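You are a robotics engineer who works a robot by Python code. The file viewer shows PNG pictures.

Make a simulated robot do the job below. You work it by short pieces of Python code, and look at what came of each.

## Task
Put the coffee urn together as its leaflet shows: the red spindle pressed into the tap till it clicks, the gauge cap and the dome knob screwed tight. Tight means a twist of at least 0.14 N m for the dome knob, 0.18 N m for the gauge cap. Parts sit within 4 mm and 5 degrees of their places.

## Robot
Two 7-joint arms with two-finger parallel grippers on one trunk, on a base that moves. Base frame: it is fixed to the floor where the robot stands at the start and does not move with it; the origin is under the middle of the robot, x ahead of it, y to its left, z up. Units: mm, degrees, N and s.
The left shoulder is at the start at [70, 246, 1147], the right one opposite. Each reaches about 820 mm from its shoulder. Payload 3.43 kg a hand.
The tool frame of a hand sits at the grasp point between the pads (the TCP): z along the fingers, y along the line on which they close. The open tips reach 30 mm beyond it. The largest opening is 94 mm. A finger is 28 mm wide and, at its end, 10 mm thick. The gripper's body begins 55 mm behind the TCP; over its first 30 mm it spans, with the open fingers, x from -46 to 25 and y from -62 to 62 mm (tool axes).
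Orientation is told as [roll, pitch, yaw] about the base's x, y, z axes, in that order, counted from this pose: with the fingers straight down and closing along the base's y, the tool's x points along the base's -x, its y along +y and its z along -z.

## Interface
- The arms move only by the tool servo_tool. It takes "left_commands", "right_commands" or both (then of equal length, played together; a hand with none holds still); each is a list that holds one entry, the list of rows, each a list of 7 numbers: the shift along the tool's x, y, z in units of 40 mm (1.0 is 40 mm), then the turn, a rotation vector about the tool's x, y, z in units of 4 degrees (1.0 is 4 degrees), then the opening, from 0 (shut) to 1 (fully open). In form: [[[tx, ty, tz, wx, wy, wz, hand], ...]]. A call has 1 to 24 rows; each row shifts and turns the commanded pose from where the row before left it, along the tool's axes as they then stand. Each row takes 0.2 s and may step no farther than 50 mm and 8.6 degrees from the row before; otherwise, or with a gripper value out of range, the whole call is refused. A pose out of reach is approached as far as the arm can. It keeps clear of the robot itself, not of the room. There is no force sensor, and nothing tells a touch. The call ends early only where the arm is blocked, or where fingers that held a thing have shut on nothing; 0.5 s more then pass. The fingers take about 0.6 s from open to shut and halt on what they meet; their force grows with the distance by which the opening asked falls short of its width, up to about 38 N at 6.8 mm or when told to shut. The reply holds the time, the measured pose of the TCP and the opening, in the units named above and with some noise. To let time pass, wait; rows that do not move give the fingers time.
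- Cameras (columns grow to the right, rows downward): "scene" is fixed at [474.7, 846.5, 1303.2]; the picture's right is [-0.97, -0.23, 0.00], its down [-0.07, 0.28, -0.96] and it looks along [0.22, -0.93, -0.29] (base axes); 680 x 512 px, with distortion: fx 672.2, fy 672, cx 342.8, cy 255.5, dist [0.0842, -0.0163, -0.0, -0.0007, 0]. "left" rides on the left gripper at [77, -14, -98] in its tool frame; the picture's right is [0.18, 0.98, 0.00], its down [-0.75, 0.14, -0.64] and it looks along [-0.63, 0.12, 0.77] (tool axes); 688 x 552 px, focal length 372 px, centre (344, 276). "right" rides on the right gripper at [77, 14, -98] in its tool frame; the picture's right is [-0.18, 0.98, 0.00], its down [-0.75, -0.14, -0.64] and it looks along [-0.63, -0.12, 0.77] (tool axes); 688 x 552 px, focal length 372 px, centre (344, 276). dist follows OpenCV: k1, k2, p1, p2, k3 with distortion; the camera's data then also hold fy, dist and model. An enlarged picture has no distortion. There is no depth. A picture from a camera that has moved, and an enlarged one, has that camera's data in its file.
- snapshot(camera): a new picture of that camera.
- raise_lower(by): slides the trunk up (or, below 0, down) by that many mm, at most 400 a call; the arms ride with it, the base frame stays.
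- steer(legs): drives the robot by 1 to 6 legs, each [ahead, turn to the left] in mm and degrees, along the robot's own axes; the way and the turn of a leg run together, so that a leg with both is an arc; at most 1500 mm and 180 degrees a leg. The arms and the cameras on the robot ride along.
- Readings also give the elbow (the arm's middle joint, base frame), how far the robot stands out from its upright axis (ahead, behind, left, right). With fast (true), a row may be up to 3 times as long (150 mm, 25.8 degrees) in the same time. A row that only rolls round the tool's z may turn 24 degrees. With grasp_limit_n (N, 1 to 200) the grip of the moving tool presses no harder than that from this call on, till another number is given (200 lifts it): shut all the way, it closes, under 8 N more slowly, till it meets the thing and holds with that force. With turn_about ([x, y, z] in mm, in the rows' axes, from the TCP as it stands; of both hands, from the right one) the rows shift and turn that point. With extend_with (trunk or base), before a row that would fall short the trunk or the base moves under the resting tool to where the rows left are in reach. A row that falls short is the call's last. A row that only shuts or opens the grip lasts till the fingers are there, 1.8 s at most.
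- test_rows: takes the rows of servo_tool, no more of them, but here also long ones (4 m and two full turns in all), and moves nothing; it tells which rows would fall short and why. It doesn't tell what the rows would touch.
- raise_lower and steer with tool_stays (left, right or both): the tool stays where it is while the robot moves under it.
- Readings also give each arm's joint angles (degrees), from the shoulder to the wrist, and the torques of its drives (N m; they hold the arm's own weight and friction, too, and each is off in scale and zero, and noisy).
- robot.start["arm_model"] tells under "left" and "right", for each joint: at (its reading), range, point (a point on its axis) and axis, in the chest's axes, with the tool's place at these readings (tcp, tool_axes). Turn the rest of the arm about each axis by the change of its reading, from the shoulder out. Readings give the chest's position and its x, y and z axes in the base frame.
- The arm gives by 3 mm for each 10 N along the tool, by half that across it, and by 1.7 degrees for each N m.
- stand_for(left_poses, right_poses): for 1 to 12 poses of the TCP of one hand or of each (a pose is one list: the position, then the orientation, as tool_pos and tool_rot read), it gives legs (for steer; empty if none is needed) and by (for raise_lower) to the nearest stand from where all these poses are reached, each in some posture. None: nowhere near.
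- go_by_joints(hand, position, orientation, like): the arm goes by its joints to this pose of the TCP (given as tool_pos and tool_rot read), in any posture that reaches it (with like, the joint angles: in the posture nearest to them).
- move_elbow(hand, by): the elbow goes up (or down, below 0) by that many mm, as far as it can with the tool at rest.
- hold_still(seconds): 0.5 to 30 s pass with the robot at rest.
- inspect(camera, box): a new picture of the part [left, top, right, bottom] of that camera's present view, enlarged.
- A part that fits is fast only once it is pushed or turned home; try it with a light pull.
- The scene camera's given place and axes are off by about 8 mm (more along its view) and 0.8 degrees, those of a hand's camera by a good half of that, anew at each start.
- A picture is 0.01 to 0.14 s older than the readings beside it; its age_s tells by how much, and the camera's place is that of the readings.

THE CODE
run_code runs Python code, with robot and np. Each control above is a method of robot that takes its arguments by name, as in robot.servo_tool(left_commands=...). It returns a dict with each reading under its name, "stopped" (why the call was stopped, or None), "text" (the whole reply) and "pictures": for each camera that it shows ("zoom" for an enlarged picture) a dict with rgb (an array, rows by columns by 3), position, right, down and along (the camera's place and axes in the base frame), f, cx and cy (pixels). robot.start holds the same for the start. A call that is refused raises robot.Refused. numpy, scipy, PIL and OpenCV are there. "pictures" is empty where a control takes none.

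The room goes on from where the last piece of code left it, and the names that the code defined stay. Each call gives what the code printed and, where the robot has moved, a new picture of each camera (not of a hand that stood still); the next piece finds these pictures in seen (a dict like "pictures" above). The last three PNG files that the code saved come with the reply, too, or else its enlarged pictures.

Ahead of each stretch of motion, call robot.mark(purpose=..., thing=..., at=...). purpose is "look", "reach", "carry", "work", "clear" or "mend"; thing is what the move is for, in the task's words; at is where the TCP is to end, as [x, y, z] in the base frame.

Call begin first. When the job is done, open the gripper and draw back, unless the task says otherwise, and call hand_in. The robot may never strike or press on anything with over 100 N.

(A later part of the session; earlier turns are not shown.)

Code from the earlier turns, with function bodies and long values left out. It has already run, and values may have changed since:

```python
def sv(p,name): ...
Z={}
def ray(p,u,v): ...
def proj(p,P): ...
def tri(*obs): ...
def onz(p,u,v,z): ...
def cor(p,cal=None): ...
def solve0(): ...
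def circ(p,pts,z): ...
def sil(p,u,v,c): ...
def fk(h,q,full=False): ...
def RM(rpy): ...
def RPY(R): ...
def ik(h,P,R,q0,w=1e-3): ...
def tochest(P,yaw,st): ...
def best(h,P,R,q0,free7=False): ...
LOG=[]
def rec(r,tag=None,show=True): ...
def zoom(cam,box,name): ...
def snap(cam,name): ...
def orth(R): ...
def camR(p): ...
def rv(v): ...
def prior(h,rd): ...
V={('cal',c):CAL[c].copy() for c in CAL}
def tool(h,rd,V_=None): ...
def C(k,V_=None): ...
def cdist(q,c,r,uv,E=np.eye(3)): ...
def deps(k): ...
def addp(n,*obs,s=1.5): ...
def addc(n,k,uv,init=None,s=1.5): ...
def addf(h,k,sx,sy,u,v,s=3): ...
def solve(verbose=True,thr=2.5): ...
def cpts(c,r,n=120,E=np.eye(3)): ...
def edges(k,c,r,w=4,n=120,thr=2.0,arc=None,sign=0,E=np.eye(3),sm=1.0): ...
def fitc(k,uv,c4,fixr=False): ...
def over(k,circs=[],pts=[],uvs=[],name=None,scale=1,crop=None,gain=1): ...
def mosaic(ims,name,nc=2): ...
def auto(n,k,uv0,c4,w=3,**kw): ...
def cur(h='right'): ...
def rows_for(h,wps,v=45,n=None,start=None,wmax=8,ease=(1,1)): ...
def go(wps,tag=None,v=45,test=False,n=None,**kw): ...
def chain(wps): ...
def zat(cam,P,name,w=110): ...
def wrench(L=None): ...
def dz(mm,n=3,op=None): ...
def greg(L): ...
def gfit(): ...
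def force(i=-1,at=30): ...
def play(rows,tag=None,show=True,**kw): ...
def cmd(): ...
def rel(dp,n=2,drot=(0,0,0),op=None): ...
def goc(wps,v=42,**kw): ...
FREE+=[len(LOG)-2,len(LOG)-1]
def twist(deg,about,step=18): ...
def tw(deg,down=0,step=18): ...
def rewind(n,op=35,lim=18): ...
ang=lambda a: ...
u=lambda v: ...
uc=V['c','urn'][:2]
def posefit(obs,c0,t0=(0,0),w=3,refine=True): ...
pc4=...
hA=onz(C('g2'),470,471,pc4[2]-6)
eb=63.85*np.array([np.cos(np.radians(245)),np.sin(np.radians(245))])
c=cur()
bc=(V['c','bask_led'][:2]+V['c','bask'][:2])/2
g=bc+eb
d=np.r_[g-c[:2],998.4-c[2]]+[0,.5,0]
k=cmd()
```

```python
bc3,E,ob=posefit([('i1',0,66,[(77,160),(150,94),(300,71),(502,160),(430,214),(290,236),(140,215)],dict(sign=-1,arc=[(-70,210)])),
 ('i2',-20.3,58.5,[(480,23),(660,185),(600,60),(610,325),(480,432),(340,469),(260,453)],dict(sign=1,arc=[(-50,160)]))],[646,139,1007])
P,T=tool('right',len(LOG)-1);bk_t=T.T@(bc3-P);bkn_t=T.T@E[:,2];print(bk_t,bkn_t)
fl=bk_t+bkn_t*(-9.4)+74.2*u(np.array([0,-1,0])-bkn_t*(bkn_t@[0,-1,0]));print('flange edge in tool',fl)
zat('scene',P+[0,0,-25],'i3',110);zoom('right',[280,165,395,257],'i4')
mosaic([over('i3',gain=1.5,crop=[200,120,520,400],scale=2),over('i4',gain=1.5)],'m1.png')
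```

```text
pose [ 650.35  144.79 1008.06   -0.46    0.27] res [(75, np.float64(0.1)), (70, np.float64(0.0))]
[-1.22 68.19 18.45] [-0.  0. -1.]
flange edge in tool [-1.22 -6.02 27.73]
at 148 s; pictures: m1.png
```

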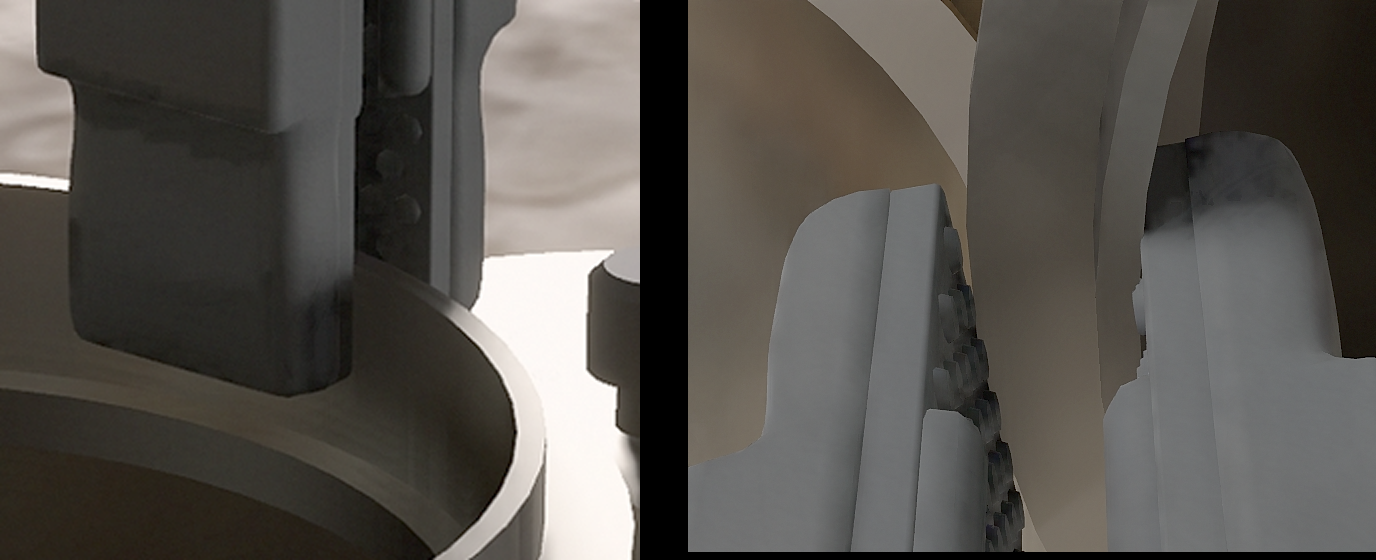

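```python
c=cmd();rp=RPY(rv([.4,-.3,0])@RM([0,0,-25]));off=bc3-cur()[:3]
sc_=np.array([969.2,-247.0]);tg=sc_-off[:2]-[.6,.8];print(rp,tg)
rows=goc([[c[0]+15,c[1]-12,1090,*rp],[770,-135,1200,*rp],[870,-250,1220,*rp],[tg[0],tg[1],1214,*rp]],v=33)
t=robot.test_rows(right_commands=[rows[:24]])['text'];print(len(rows),t)
if t.startswith('every') and len(rows)<=24:
    r=play(rows)
    if not r['stopped'] and abs(r['right_gripper_width']-11.5)<.6:
        r=play(goc([[tg[0],tg[1],1148,*rp]],v=18))
    zoom('scene',[140,110,280,215],'j1');zoom('right',[290,0,688,345],'j2');print(cur())
    P,T=tool('right',len(LOG)-1);pcn=P+T@bk_t;n=T@bkn_t;print(pcn,n.round(4).tolist())
    mosaic([over('j1',[np.r_[pc4,69.1],np.r_[pcn,66]]),over('j2',[np.r_[pcn-20.3*n,58.5]])],'m1.png')
```

```text
[  0.49  -0.1  -25.  ] [ 938.8  -308.99]
20 every row is in reach
153.0 stopped None pos [938.7, -308.4, 1212.1] rot [0.1, 0.1, -25.0] w 11.5 
  q [134.5, 58.1, 41.6, 53.2, -27.4, -118.6, 76.2] tq [13.96, -9.71, 6.89, -3.16, 0.01, 0.19, 0.0] chest [222.3, 7.0, 1252.7]
  cmd [ 938.8  -308.99 1214.      0.49   -0.1   -25.  ] F [0.15 0.3  1.38]
154.7 stopped None pos [939.2, -309.3, 1150.2] rot [0.1, 0.1, -25.0] w 11.5 
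  q [130.1, 62.4, 41.8, 59.1, -34.4, -108.7, 73.2] tq [12.97, -9.3, 7.45, -2.98, -0.02, 0.23, 0.0] chest [222.8, 7.6, 1251.6]
  cmd [ 938.8  -308.99 1148.      0.49   -0.1   -25.  ] F [0.63 0.39 0.18]
[ 939.38 -308.84 1150.36    0.08    0.05  -24.96]
[ 969.25 -247.5  1132.  ] [0.0012, -0.0003, 1.0]
at 155 s; pictures: scene, right, m1.png
```

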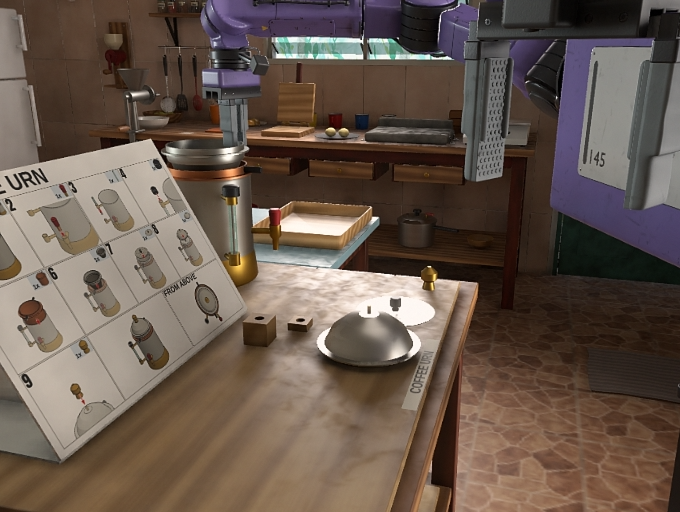

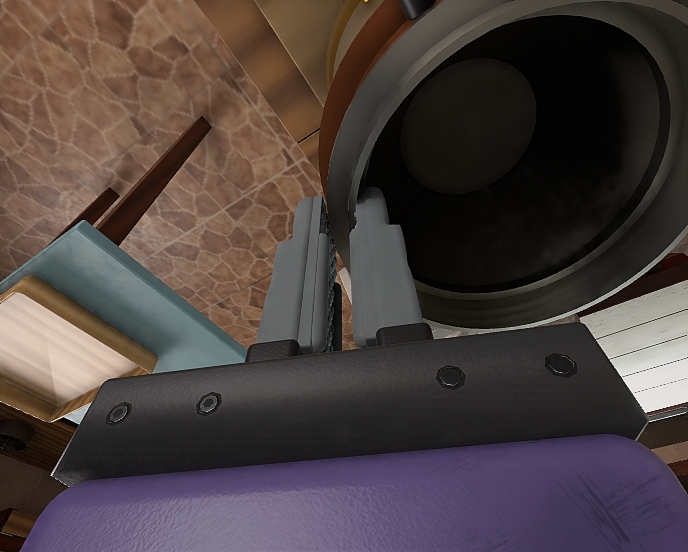

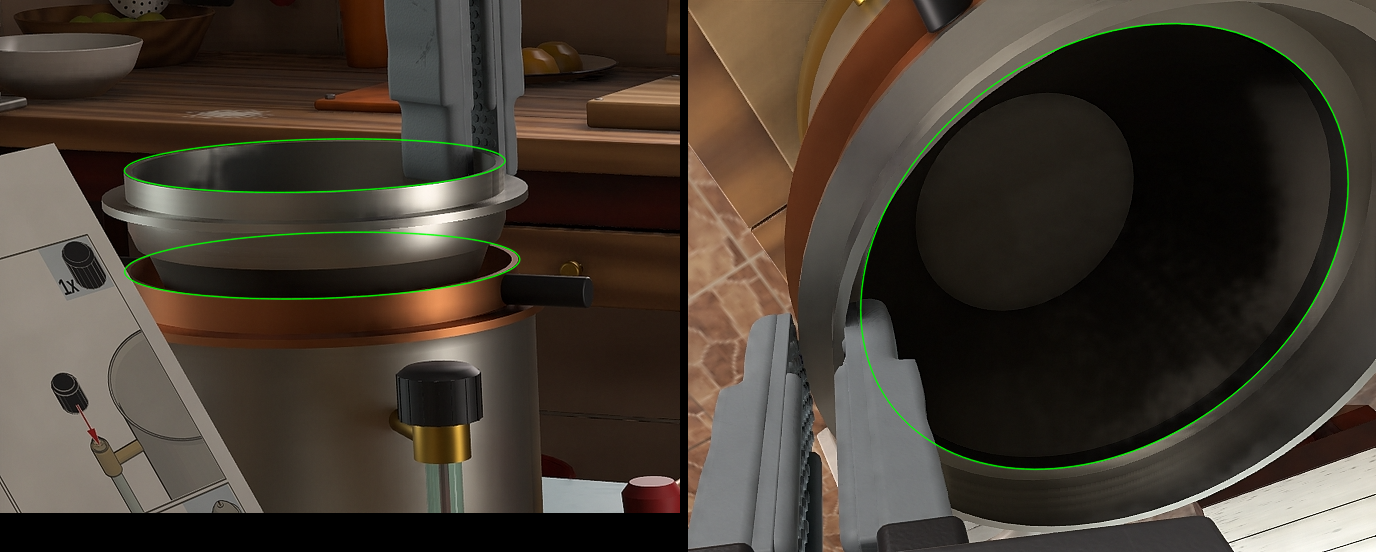

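```python
c=cmd();r=play(goc([[c[0]-.5,c[1]+.3,c[2]-24,*c[3:]]],v=7))
for i in range(3):
    if force()[0][2]<-2: break
    r=play(dz(1.2,1))
zoom('scene',[140,110,280,215],'k0')
if r['right_tool_pos'][2]<1129.8:
    robot.mark(purpose="clear",thing="filter basket",at=[939,-308,1162])
    r=play([[0,0,0,0,0,0,26/94]]+dz(-38,3,op=30))
zoom('scene',[140,110,280,215],'k1');zoom('right',[270,0,688,345],'k2');print(cur())
```

```text
156.2 stopped None pos [939.5, -308.8, 1126.9] rot [0.2, -0.2, -24.9] w 11.5 
  q [128.2, 63.1, 41.2, 60.1, -36.1, -104.7, 71.6] tq [11.38, -9.15, 6.46, -2.8, 0.28, 0.18, 0.0] chest [221.7, 7.7, 1250.4]
  cmd [ 938.3  -308.69 1124.      0.49   -0.1   -25.  ] F [-0.46  1.13 -2.81]
157.8 stopped None pos [940.1, -309.4, 1162.3] rot [0.2, -0.1, -24.9] w 29.9 
  q [131.8, 61.4, 40.4, 58.0, -32.6, -110.1, 73.3] tq [13.19, -10.22, 6.96, -3.54, 0.07, -0.04, 0.05] chest [222.0, 7.5, 1250.4]
  cmd [ 938.1  -308.96 1162.      0.49   -0.1   -25.  ] F [-1.09  0.04  1.21]
[ 939.71 -309.97 1162.52    0.07   -0.05  -24.92]
at 158 s; pictures: scene, right, 322_zoom.png, 324_zoom.png, 325_zoom.png
```

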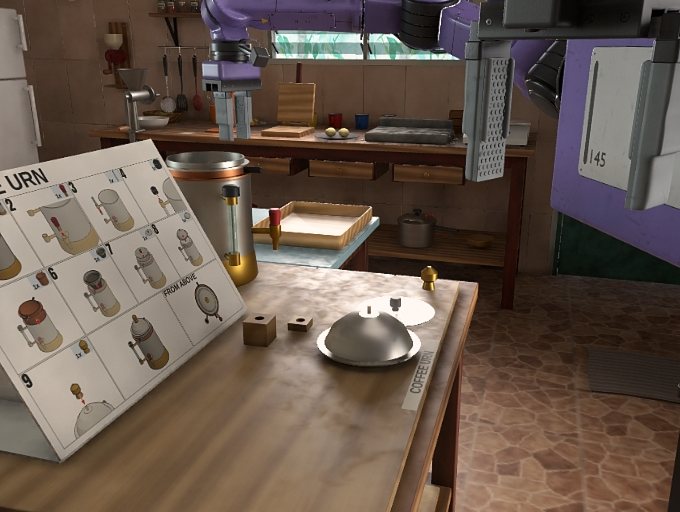

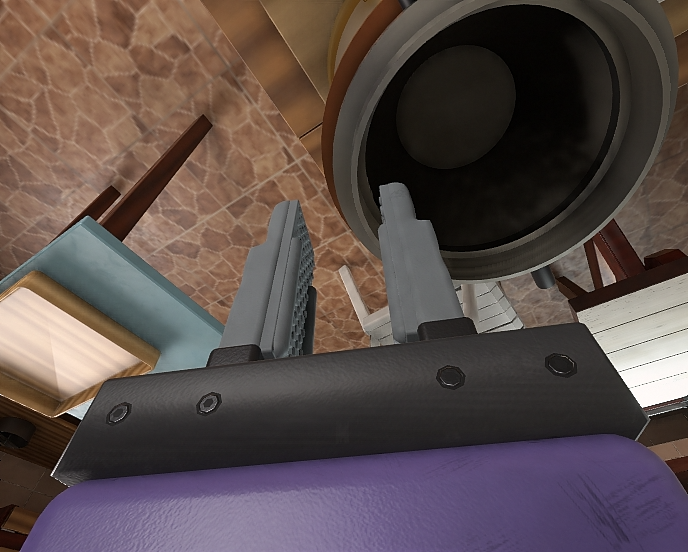

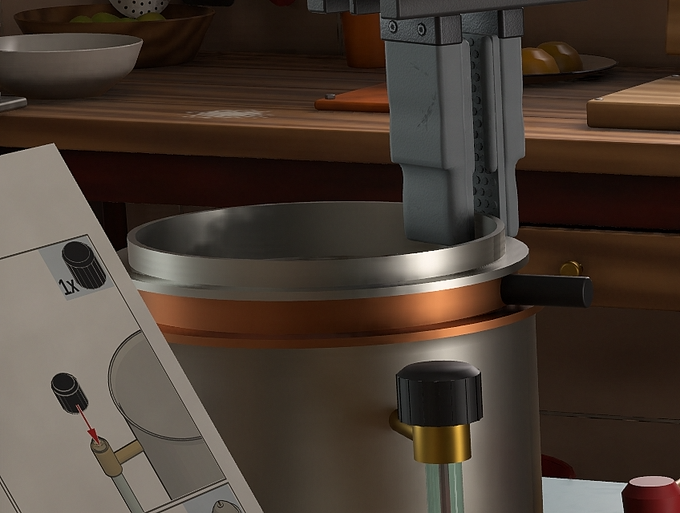

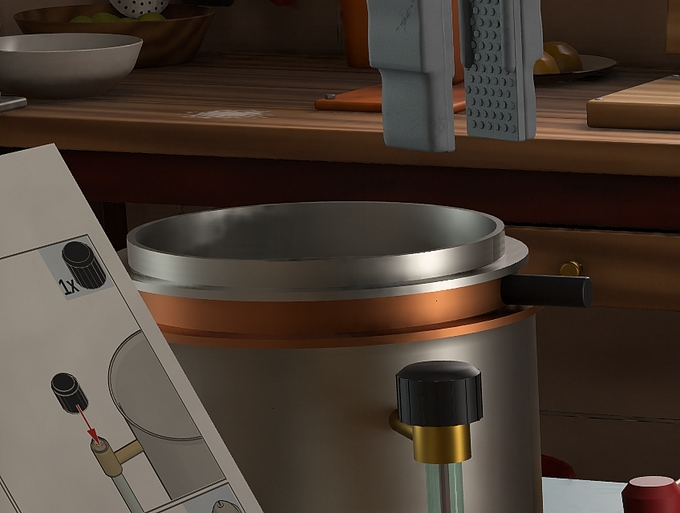

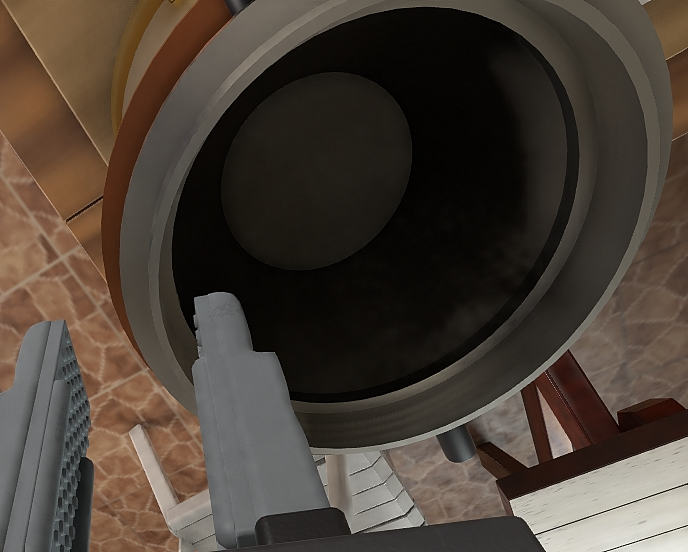

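```python
FREE.append(len(LOG)-1)
bc4,E,ob=posefit([('k1',0,66,[(127,236),(200,211),(330,201),(440,206),(505,225),(460,245),(300,257),(170,253)]),
 ('k2',-20.3,58.5,[(420,7),(579,155),(530,45),(540,280),(440,372),(330,403),(172,250)],dict(sign=1,arc=[(-50,160),(200,235)]))],[969,-247,1108.5])
s=V['p','spr_top'];print(s)
rows=goc([[800,-200,1140,0,0,-12,34],[s[0]+6,s[1],1000,0,0,0,36],[s[0],s[1],956,0,0,0,36]])
t=robot.test_rows(right_commands=[rows+dz(28,2)])['text'];print(len(rows),t)
if t.startswith('every'):
    robot.mark(purpose="reach",thing="spreader plate",at=[s[0],s[1],929])
    r=play(rows)
    zat('scene',s,'l1',115);zoom('right',[170,40,520,340],'l2');print(cur())
    mosaic([over('l1',[V['c','spr']],[s]),over('l2',[V['c','spr']],[s])],'m1.png')
```

```text
pose [ 970.17 -247.31 1108.91    0.34   -0.02] res [(8, np.float64(0.4)), (82, np.float64(0.2))]
[ 617.57 -151.29  915.01]
13 right hand would fall short: row 11 (row 11: joint 4 at its end (1 is at the shoulder); short by 18.0 mm and 0.0 degrees; another posture of the arm reaches the last pose; with extend_with the robot looks for a place from which the rows are in reach)
at 158 s; pictures: scene
```

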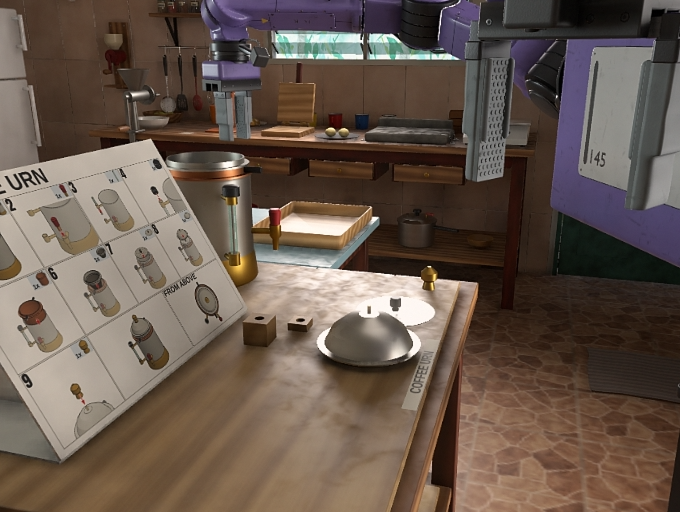

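```python
rows=goc([[820,-215,1140,0,0,-14,34],[690,-160,1005,0,0,-2,36],[s[0]+12,s[1],950,0,0,0,36]])
rows2=rows_for('right',[[s[0],s[1],928,0,0,0,36]],v=12,start=np.array([s[0]+12,s[1],950,0,0,0]))
t=robot.test_rows(right_commands=[rows+rows2])['text'];print(len(rows),t)
if t.startswith('every'):
    robot.mark(purpose="reach",thing="spreader plate",at=[s[0],s[1],929])
    r=play(rows)
    zat('scene',s,'l1',115);zoom('right',[170,20,520,320],'l2');print(cur())
    mosaic([over('l1',[V['c','spr']],[s]),over('l2',[V['c','spr']],[s])],'m1.png')
```

```text
13 every row is in reach
161.0 stopped None pos [631.2, -150.7, 950.8] rot [-0.2, 0.2, 0.0] w 36.3 
  q [133.3, 98.1, 23.1, 140.1, -83.3, -95.4, 100.7] tq [4.54, -5.84, 6.26, 2.59, -0.08, -0.01, -0.02] chest [221.9, 7.4, 1252.2]
  cmd [ 629.57 -151.29  950.      0.      0.      0.  ] F [-0.33 -0.55  0.34]
[ 630.73 -149.98  951.09   -0.25    0.13   -0.01]
at 161 s; pictures: scene, right, m1.png
```

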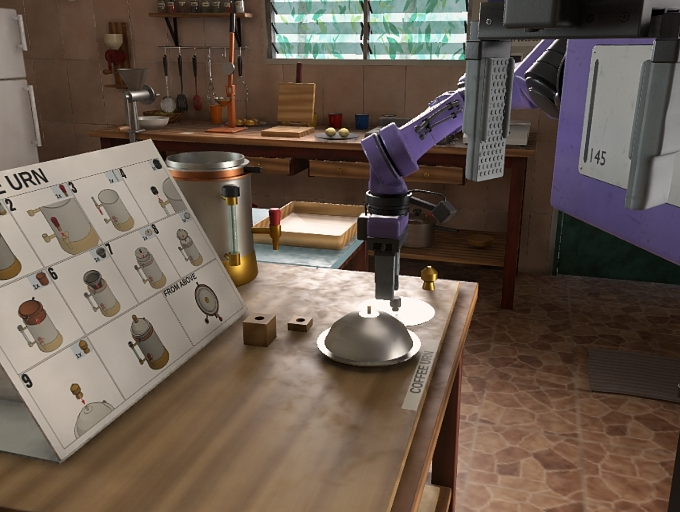

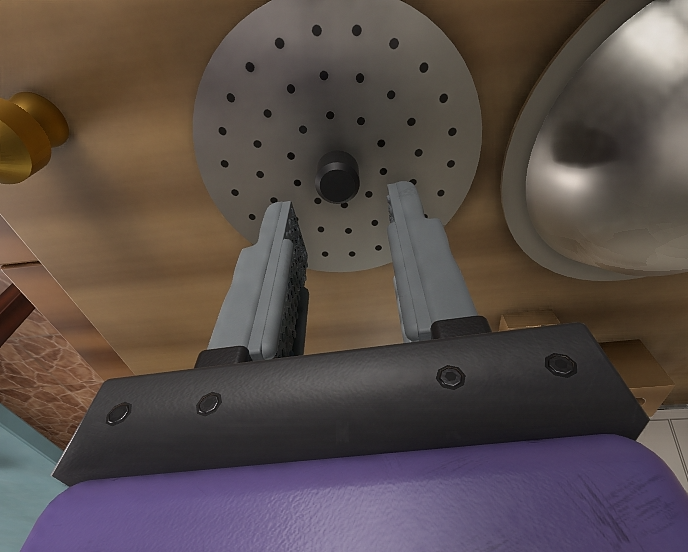

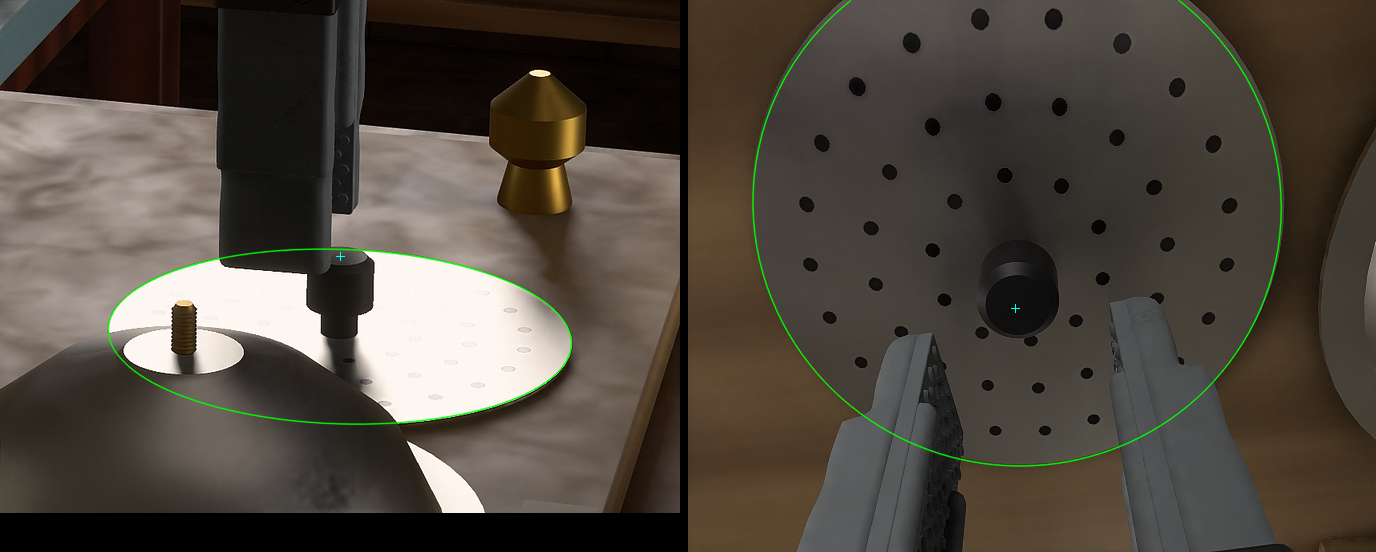

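```python
FREE.append(len(LOG)-1)
r=play(goc([[616.6,-151.5,928,0,0,0,30]],v=12)+[[0,0,0,0,0,0,0]],grasp_limit_n=28)
zoom('right',[170,20,520,320],'m0');print(cur())
if 14<r['right_gripper_width']<20:
    robot.mark(purpose="carry",thing="spreader plate",at=[970,-247,1127])
    rows=goc([[621,-151.5,940,0,0,0],[715,-175,1090,0,0,0],[810,-205,1158,0,0,0],[969.2,-247.6,1160,0,0,0]],v=38)+dz(10,3)
    t=robot.test_rows(right_commands=[rows])['text'];print(len(rows),t)
    if t.startswith('every'):
        r=play(rows)
        zoom('scene',[140,110,280,215],'m1');zoom('right',[130,0,560,345],'m2');print(cur())
```

```text
163.3 stopped None pos [616.9, -149.4, 928.1] rot [-0.2, 0.3, -0.1] w 16.9 
  q [131.4, 97.3, 19.4, 140.7, -89.4, -90.9, 101.2] tq [4.55, -5.79, 6.14, 2.7, 0.08, 0.08, 0.01] chest [221.9, 7.5, 1252.2]
  cmd [ 616.6 -151.5  928.    -0.     0.    -0. ] F [-0.29 -0.13  0.65]
[ 616.72 -149.73  929.11   -0.27    0.26   -0.07]
18 every row is in reach
167.4 stopped None pos [969.8, -246.9, 1150.1] rot [-0.2, 0.3, -0.1] w 16.9 
  q [118.7, 52.1, 50.6, 49.2, -31.8, -109.3, 50.7] tq [15.36, -5.83, 6.23, -3.38, -0.09, 0.13, -0.01] chest [222.2, 7.4, 1252.2]
  cmd [ 969.2 -247.6 1150.     0.     0.     0. ] F [ 0.36 -0.04 -0.03]
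[ 969.5  -246.77 1150.2    -0.28    0.27   -0.12]
at 167 s; pictures: scene, right, 335_zoom.png, 338_zoom.png, 339_zoom.png
```

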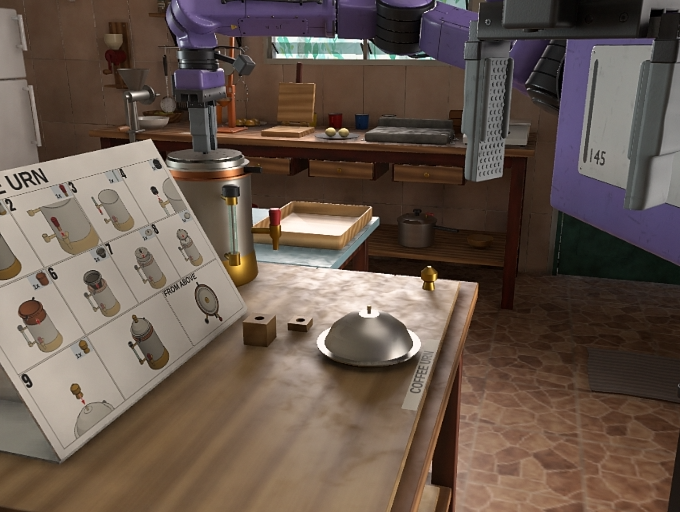

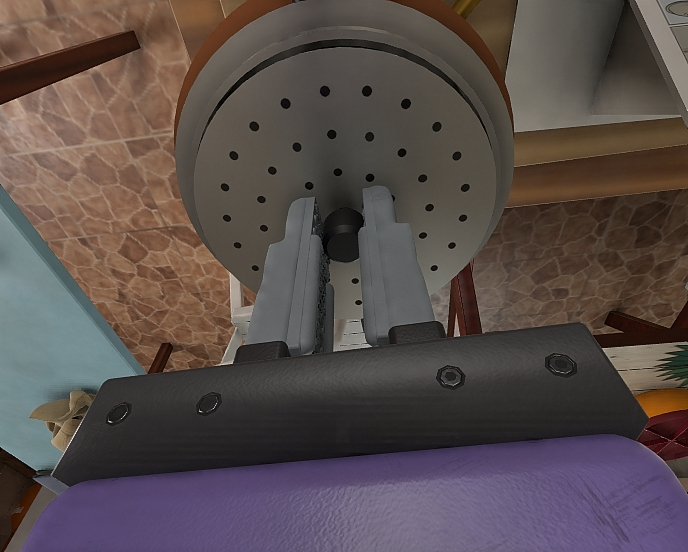

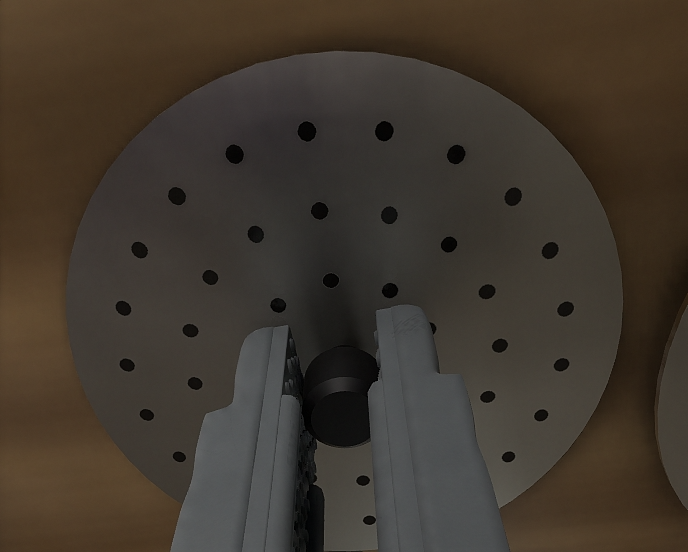

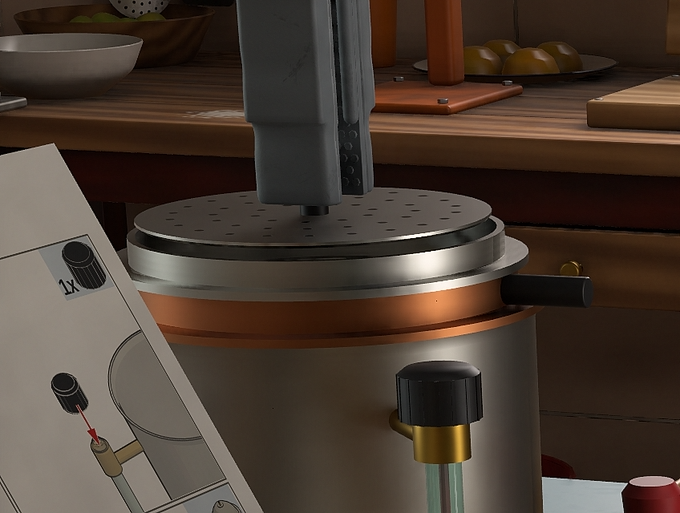

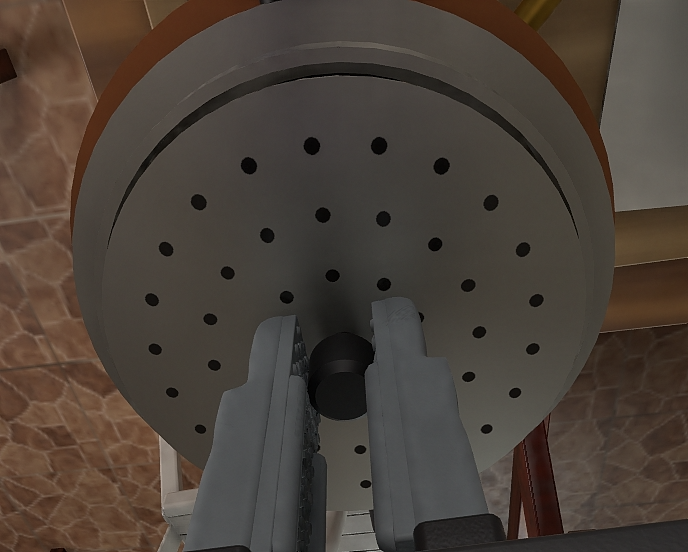

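```python
sp3,Es,o1=posefit([('m1',0,62.2,[(134,220),(200,197),(430,191),(492,210),(440,231),(300,243),(180,238)]),
 ('m2',0,62.2,[(342,75),(200,119),(130,200),(480,115),(555,200),(104,300),(582,300),(180,455),(510,450)],dict(arc=[(125,235)],sign=-1)),
 ('m2',0,62.2,[(180,455),(510,450)],dict(arc=[(33,50),(305,322)]))],[970,-247,1114.5])
bk3,Eb,o2=posefit([('m1',0,66,[(127,236),(505,225),(460,245),(300,257),(170,253)]),
 ('m2',0,63.3,[(342,62),(200,107),(130,187),(480,102),(555,184)],dict(arc=[(125,235)],sign=1)),
 ('m2',-9.4,74.2,[(72,250),(615,245),(100,135),(585,130),(200,32),(490,32),(95,350),(592,350)],dict(arc=[(75,160),(200,285)]))],[970,-247,1109])
print(bk3-sp3)
mosaic([over('m1',[np.r_[sp3,62.2],np.r_[bk3,66]]),over('m2',uvs=np.vstack([o[3] for o in o1[1:]+o2[1:]]))],'m1.png')
```

```text
pose [ 970.32 -246.87 1114.26   -0.17    0.  ] res [(7, np.float64(0.3)), (37, np.float64(0.2)), (6, np.float64(0.1))]
pose [ 969.83 -246.92 1108.69    0.27    0.07] res [(5, np.float64(0.6)), (37, np.float64(0.2)), (57, np.float64(0.3))]
[-0.5  -0.05 -5.57]
at 167 s; pictures: m1.png
```

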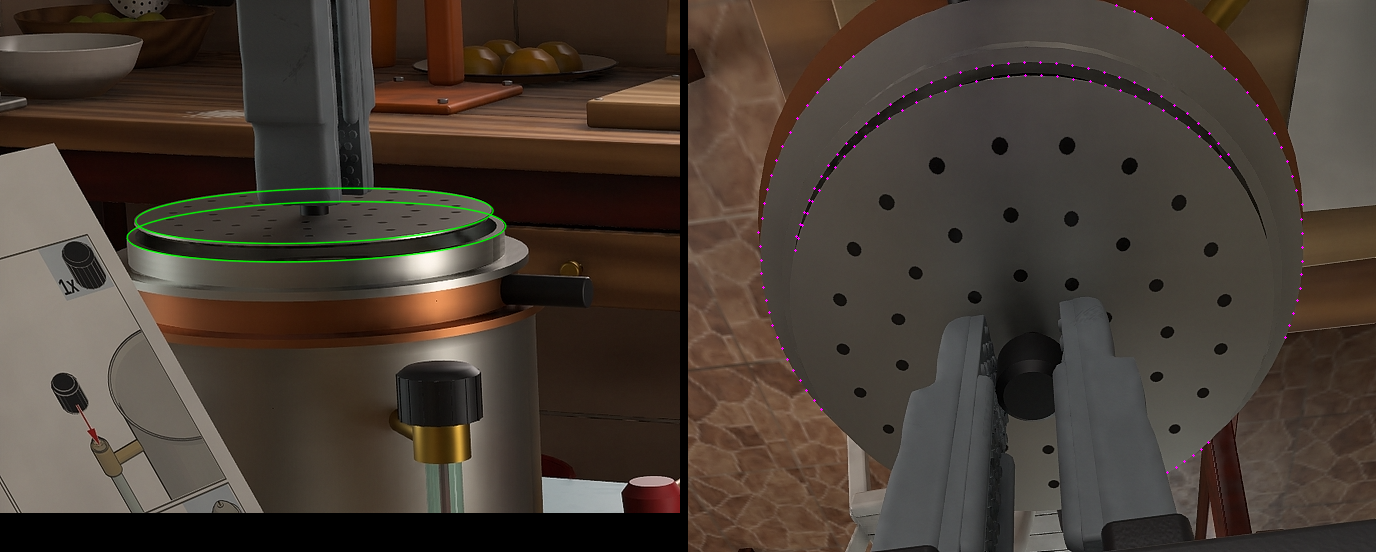

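```python
r=play(rel([-.5,0,-2],1)+dz(6,2))
zoom('scene',[140,110,280,215],'n0')
if force()[0][2]>-2.5:
    r=play(dz(12,3)+dz(4.3,2))
    for i in range(2):
        if force()[0][2]<-2.2: break
        r=play(dz(1.2,1))
zoom('scene',[140,110,280,215],'n1');zoom('right',[130,0,560,345],'n2');print(cur())
```

```text
168.3 stopped None pos [969.5, -247.8, 1144.0] rot [-0.4, 0.1, -0.1] w 16.9 
  q [118.4, 52.5, 50.4, 49.9, -32.3, -108.3, 50.4] tq [15.08, -5.81, 6.15, -3.41, -0.09, 0.11, -0.01] chest [222.0, 7.4, 1252.2]
  cmd [ 968.7 -247.6 1142.     0.     0.     0. ] F [ 0.3  -0.1  -0.43]
169.6 stopped None pos [970.0, -246.2, 1126.6] rot [-0.3, 0.2, -0.1] w 16.9 
  q [116.9, 52.7, 49.9, 50.3, -33.2, -105.5, 49.1] tq [15.23, -6.38, 6.39, -3.93, -0.13, 0.17, 0.01] chest [222.1, 7.5, 1252.2]
  cmd [ 968.7 -247.6 1125.7    0.     0.     0. ] F [ 1.05 -0.1   0.14]
169.9 stopped None pos [969.9, -246.2, 1126.5] rot [-0.3, 0.2, -0.1] w 16.9 
  q [116.9, 52.7, 49.9, 50.3, -33.2, -105.5, 49.1] tq [15.11, -6.33, 6.48, -3.89, -0.06, 0.15, -0.02] chest [221.9, 7.5, 1252.2]
  cmd [ 968.7 -247.6 1124.5    0.     0.     0. ] F [0.7  0.08 0.16]
170.4 stopped None pos [969.8, -246.0, 1126.1] rot [-0.2, 0.1, -0.1] w 16.9 
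  q [116.8, 52.7, 49.9, 50.3, -33.2, -105.3, 49.0] tq [14.16, -6.05, 6.02, -2.6, 0.12, 0.17, 0.09] chest [221.6, 7.3, 1252.3]
  cmd [ 968.7 -247.6 1123.3    0.     0.     0. ] F [-0.39  1.   -2.31]
[ 969.92 -246.44 1126.69   -0.25    0.13   -0.11]
at 170 s; pictures: scene, right, 342_zoom.png, 346_zoom.png, 347_zoom.png
```

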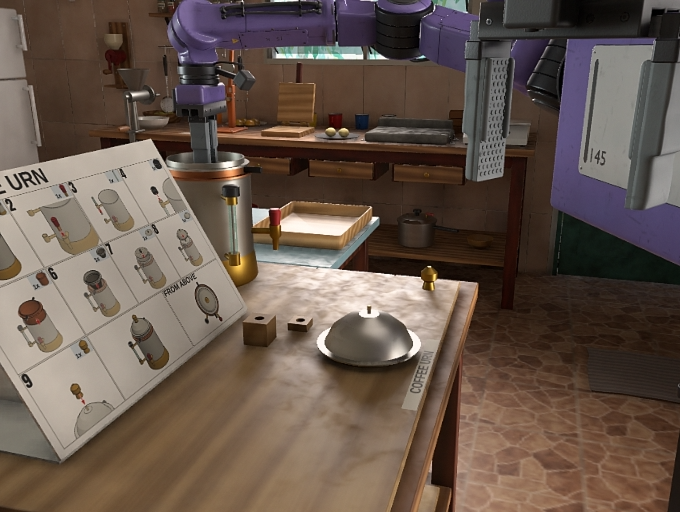

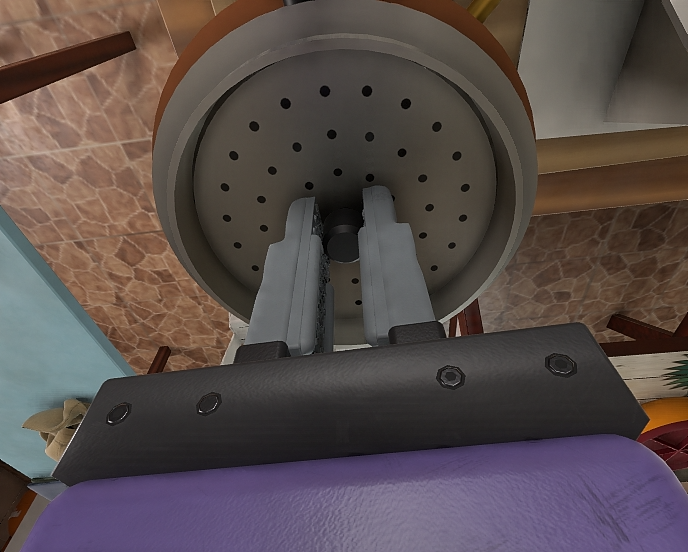

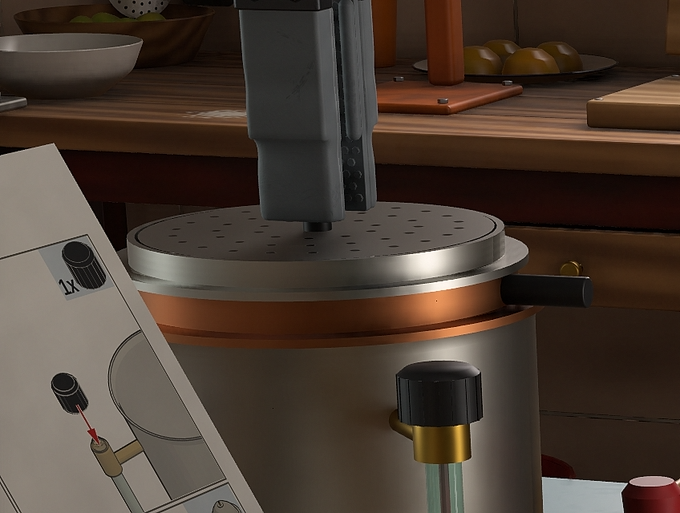

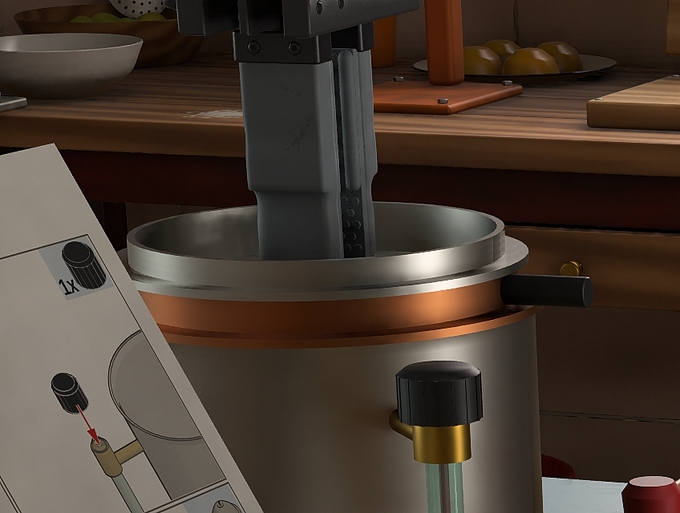

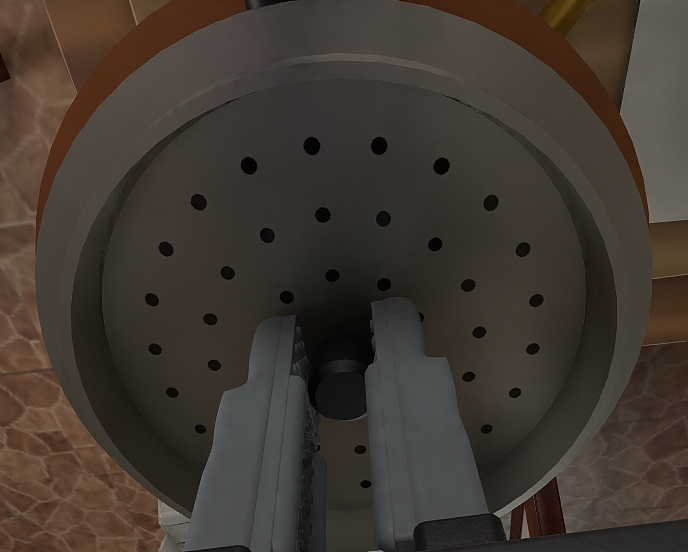

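```python
robot.mark(purpose="clear",thing="spreader plate",at=[970,-247,1160])
r=play([[0,0,0,0,0,0,32/94]]+dz(-36,3,op=32))
zoom('right',[130,0,560,345],'o0');FREE.append(len(LOG)-1)
sd=V['p','stud_top'];print(sd,V['p','stud_base'])
rows=goc([[840,-175,1150,0,0,6,28],[sd[0]+10,sd[1]-6,1025,0,0,15,26],[sd[0]-.5,sd[1]-1.2,993,0,0,15,26]])
t=robot.test_rows(right_commands=[rows+dz(20,1)])['text'];print(len(rows),t)
if t.startswith('every'):
    robot.mark(purpose="reach",thing="dome",at=[sd[0],sd[1],974.5])
    r=play(rows)
    zat('scene',sd-[0,0,10],'o1',125);zoom('right',[130,0,560,345],'o2');print(cur())
    mosaic([over('o1',[V['c','dome']],[sd]),over('o2',[V['c','dome']],[sd])],'m1.png');sv(Z['o0'],'o0.png')
```

```text
172.0 stopped None pos [969.2, -245.9, 1159.6] rot [-0.2, 0.1, -0.1] w 32.0 
  q [118.9, 52.0, 52.2, 48.4, -31.6, -111.5, 51.7] tq [15.62, -6.69, 6.1, -3.63, 0.06, -0.03, 0.08] chest [222.0, 8.3, 1251.4]
  cmd [ 968.7 -247.6 1159.3    0.     0.     0. ] F [-0.88  0.01  1.02]
[633.17  -9.22 955.19] [632.92  -9.41 943.25]
14 every row is in reach
175.3 stopped None pos [632.5, -11.1, 994.6] rot [-0.3, 0.3, 14.8] w 25.7 
  q [119.0, 53.0, 47.0, 131.8, -67.6, -76.6, 103.2] tq [10.33, -2.36, 6.94, -0.58, -0.07, 0.15, 0.03] chest [221.9, 8.4, 1251.6]
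  cmd [632.67 -10.42 993.     0.     0.    15.  ] F [-0.07  0.34 -0.17]
[632.32 -10.26 994.45  -0.29   0.29  14.83]
at 175 s; pictures: scene, right, m1.png, o0.png
```

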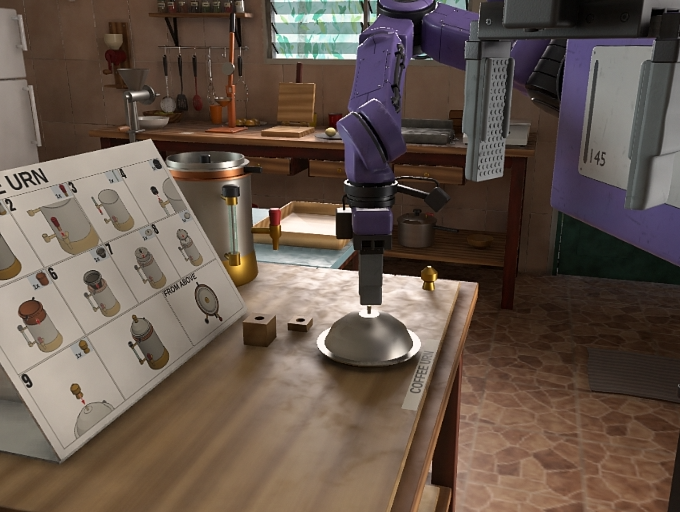

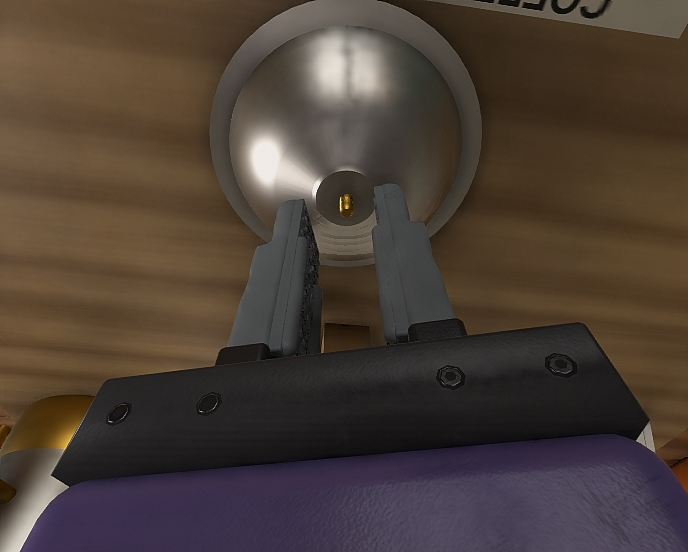

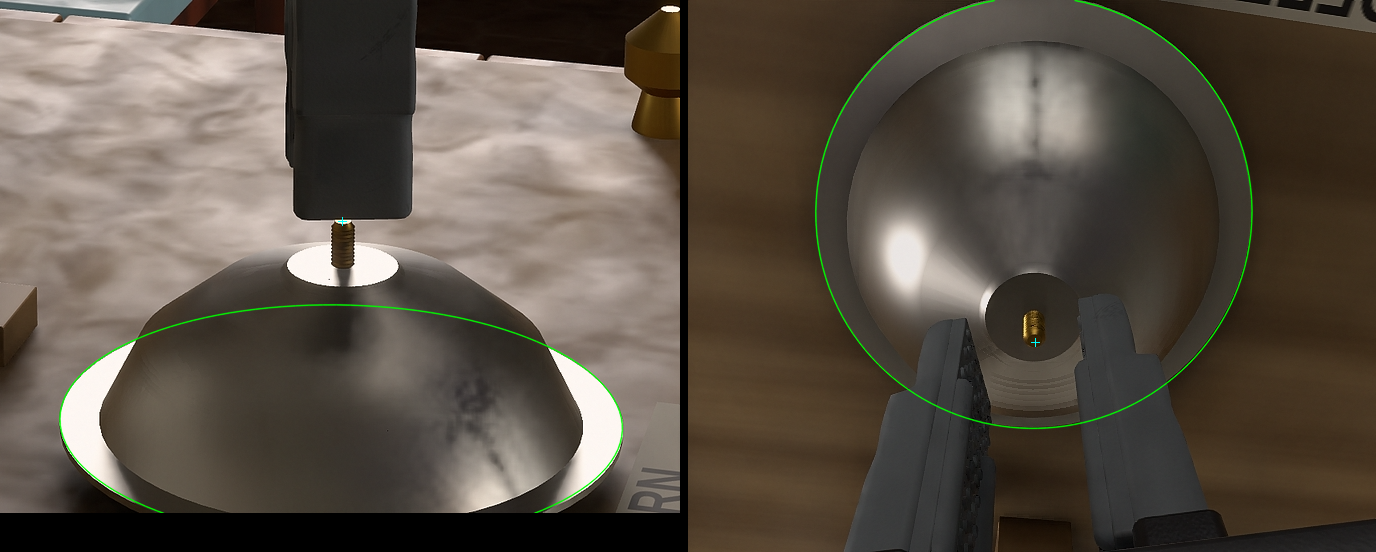

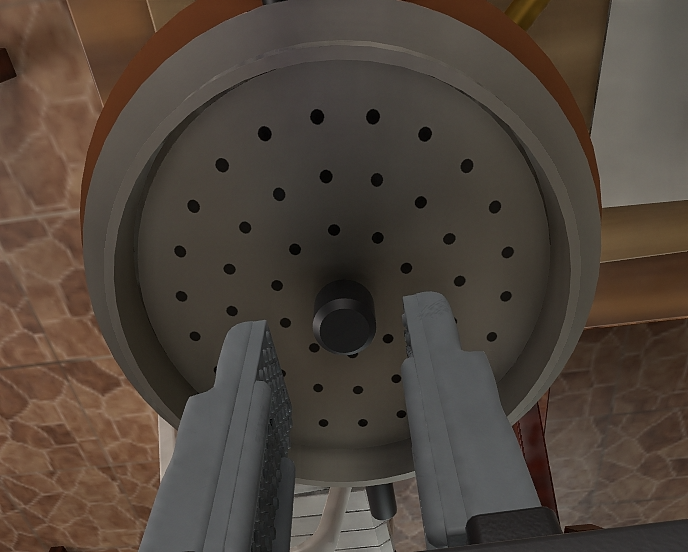

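```python
FREE.append(len(LOG)-1)
r=play(goc([[633.8,-9.9,973.2,0,0,15,20]],v=11)+[[0,0,0,0,0,0,0]],grasp_limit_n=200)
zoom('right',[130,0,560,345],'p0');print(cur())
if 3<r['right_gripper_width']<8:
    robot.mark(purpose="carry",thing="dome",at=[970,-247,1184])
    rows=goc([[635,-11,1000,0,0,15],[750,-125,1165,0,0,8],[850,-205,1208,0,0,3],[969.0,-247.8,1208,0,0,0]],v=36)+dz(14,3)
    t=robot.test_rows(right_commands=[rows])['text'];print(len(rows),t)
    if t.startswith('every'):
        r=play(rows)
        zoom('scene',[140,90,280,195],'p1');zoom('right',[150,0,540,310],'p2');print(cur())
```

```text
177.0 stopped None pos [632.4, -10.7, 974.2] rot [-0.2, 0.4, 14.8] w 4.7 
  q [116.3, 51.7, 45.8, 130.7, -71.4, -73.8, 103.2] tq [11.25, -1.94, 7.23, -0.43, -0.04, 0.1, 0.05] chest [222.1, 8.2, 1251.5]
  cmd [633.8  -9.9 973.2   0.    0.   15. ] F [ 0.03 -0.04  1.91]
[632.03 -10.37 974.72  -0.27   0.39  14.89]
20 every row is in reach
181.6 stopped None pos [970.4, -247.1, 1193.3] rot [-0.2, 0.2, 0.2] w 4.7 
  q [121.5, 48.6, 49.9, 43.2, -26.2, -116.7, 51.7] tq [15.84, -7.33, 6.2, -3.98, 0.06, 0.13, -0.02] chest [221.5, 7.2, 1251.3]
  cmd [ 969.  -247.8 1194.     0.     0.    -0. ] F [0.14 0.46 1.57]
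[ 970.44 -246.97 1193.09   -0.16    0.27    0.18]
at 182 s; pictures: scene, right, 357_zoom.png, 360_zoom.png, 361_zoom.png
```

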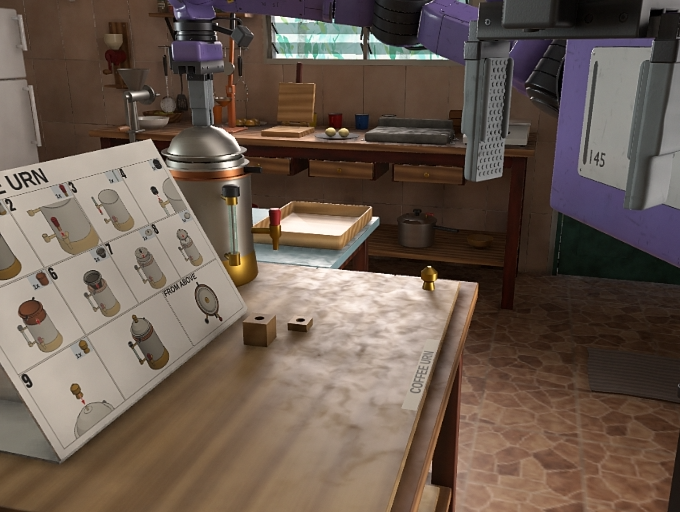

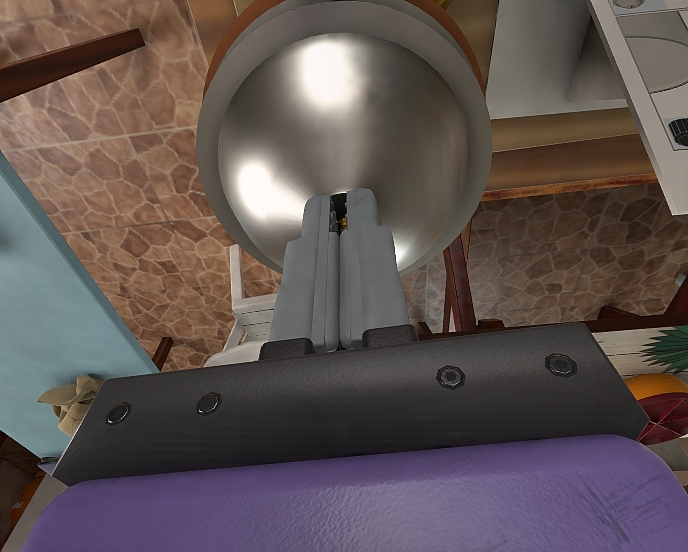

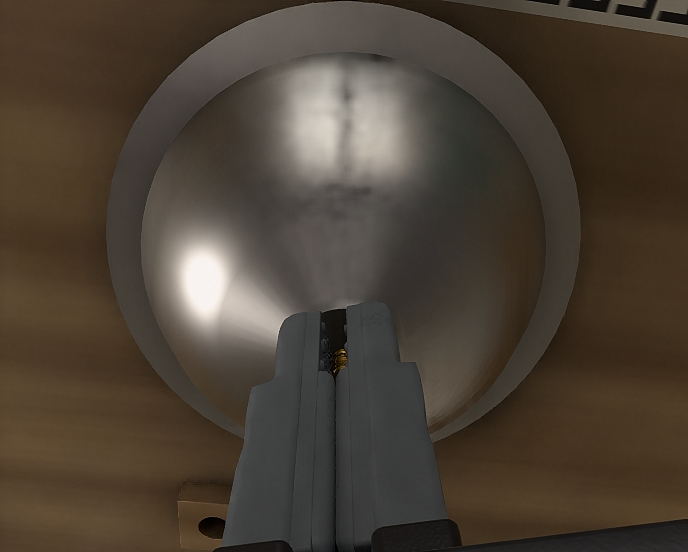

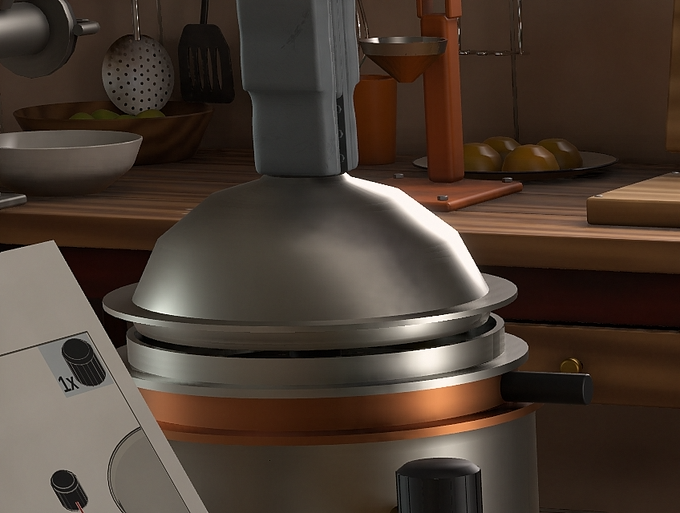

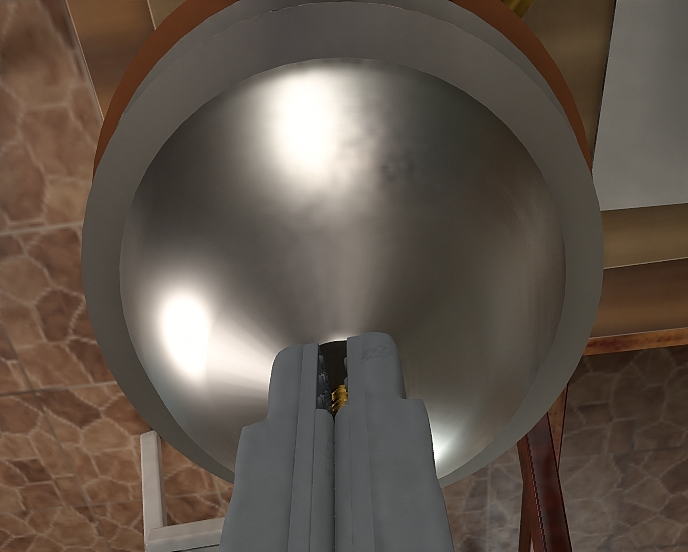

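```python
dm,Ed,o1=posefit([('p1',0,72,[(102,301),(517,290),(300,327),(180,322),(440,315)]),
 ('p2',0,72,[(81,255),(604,250),(342,2),(130,400),(560,395),(215,475),(470,472),(105,150),(580,150)],dict(arc=[(30,110),(250,325)]))],[972,-247,1120])
pf=fitc('p2',[(94,165),(120,75),(185,5),(505,5),(565,80),(593,170)],[968.4,-247.1,1085,79.3])[0];print(pf,pc4)
pf0=fitc('m2',[(70,225),(95,110),(185,8),(520,22),(585,105),(614,220)],[968.4,-247.1,1085,79.3])[0];print(pf0,bk3)
```

```text
pose [ 971.33 -247.16 1120.3     0.04    0.1 ] res [(5, np.float64(0.6)), (50, np.float64(0.2))]
[ 969.43 -246.34 1085.     79.22] [ 968.42 -247.06 1096.72]
[ 969.37 -247.12 1085.     78.99] [ 969.83 -246.92 1108.69]
at 182 s; pictures: none, as the robot has not moved
```

```python
r=play(rel([-1.4,.6,-.8],1)+dz(7,3)+dz(4,2))
for i in range(2):
    if force()[0][2]<-2: break
    r=play(dz(1.5,1))
zoom('scene',[140,90,280,195],'q1');zoom('right',[150,0,540,310],'q2');print(cur())
```

```text
183.1 stopped None pos [969.2, -245.6, 1183.7] rot [-0.2, 0.2, 0.2] w 4.7 
  q [121.5, 49.5, 49.4, 45.4, -27.3, -114.7, 51.6] tq [15.85, -6.33, 5.79, -3.45, -0.04, 0.15, 0.07] chest [221.6, 7.2, 1251.3]
  cmd [ 967.6 -247.2 1182.2    0.     0.    -0. ] F [0.25 0.12 0.3 ]
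183.8 stopped None pos [969.1, -245.7, 1183.6] rot [-0.1, 0.1, 0.2] w 4.7 
  q [121.5, 49.5, 49.3, 45.4, -27.3, -114.5, 51.5] tq [12.98, -6.74, 5.09, -2.85, 0.28, -0.04, 0.0] chest [221.0, 7.8, 1249.9]
  cmd [ 967.6 -247.2 1180.7    0.     0.    -0. ] F [-1.99  0.95 -3.84]
[ 968.55 -245.73 1183.57   -0.12    0.15    0.19]
at 184 s; pictures: scene, right, 365_zoom.png, 366_zoom.png
```

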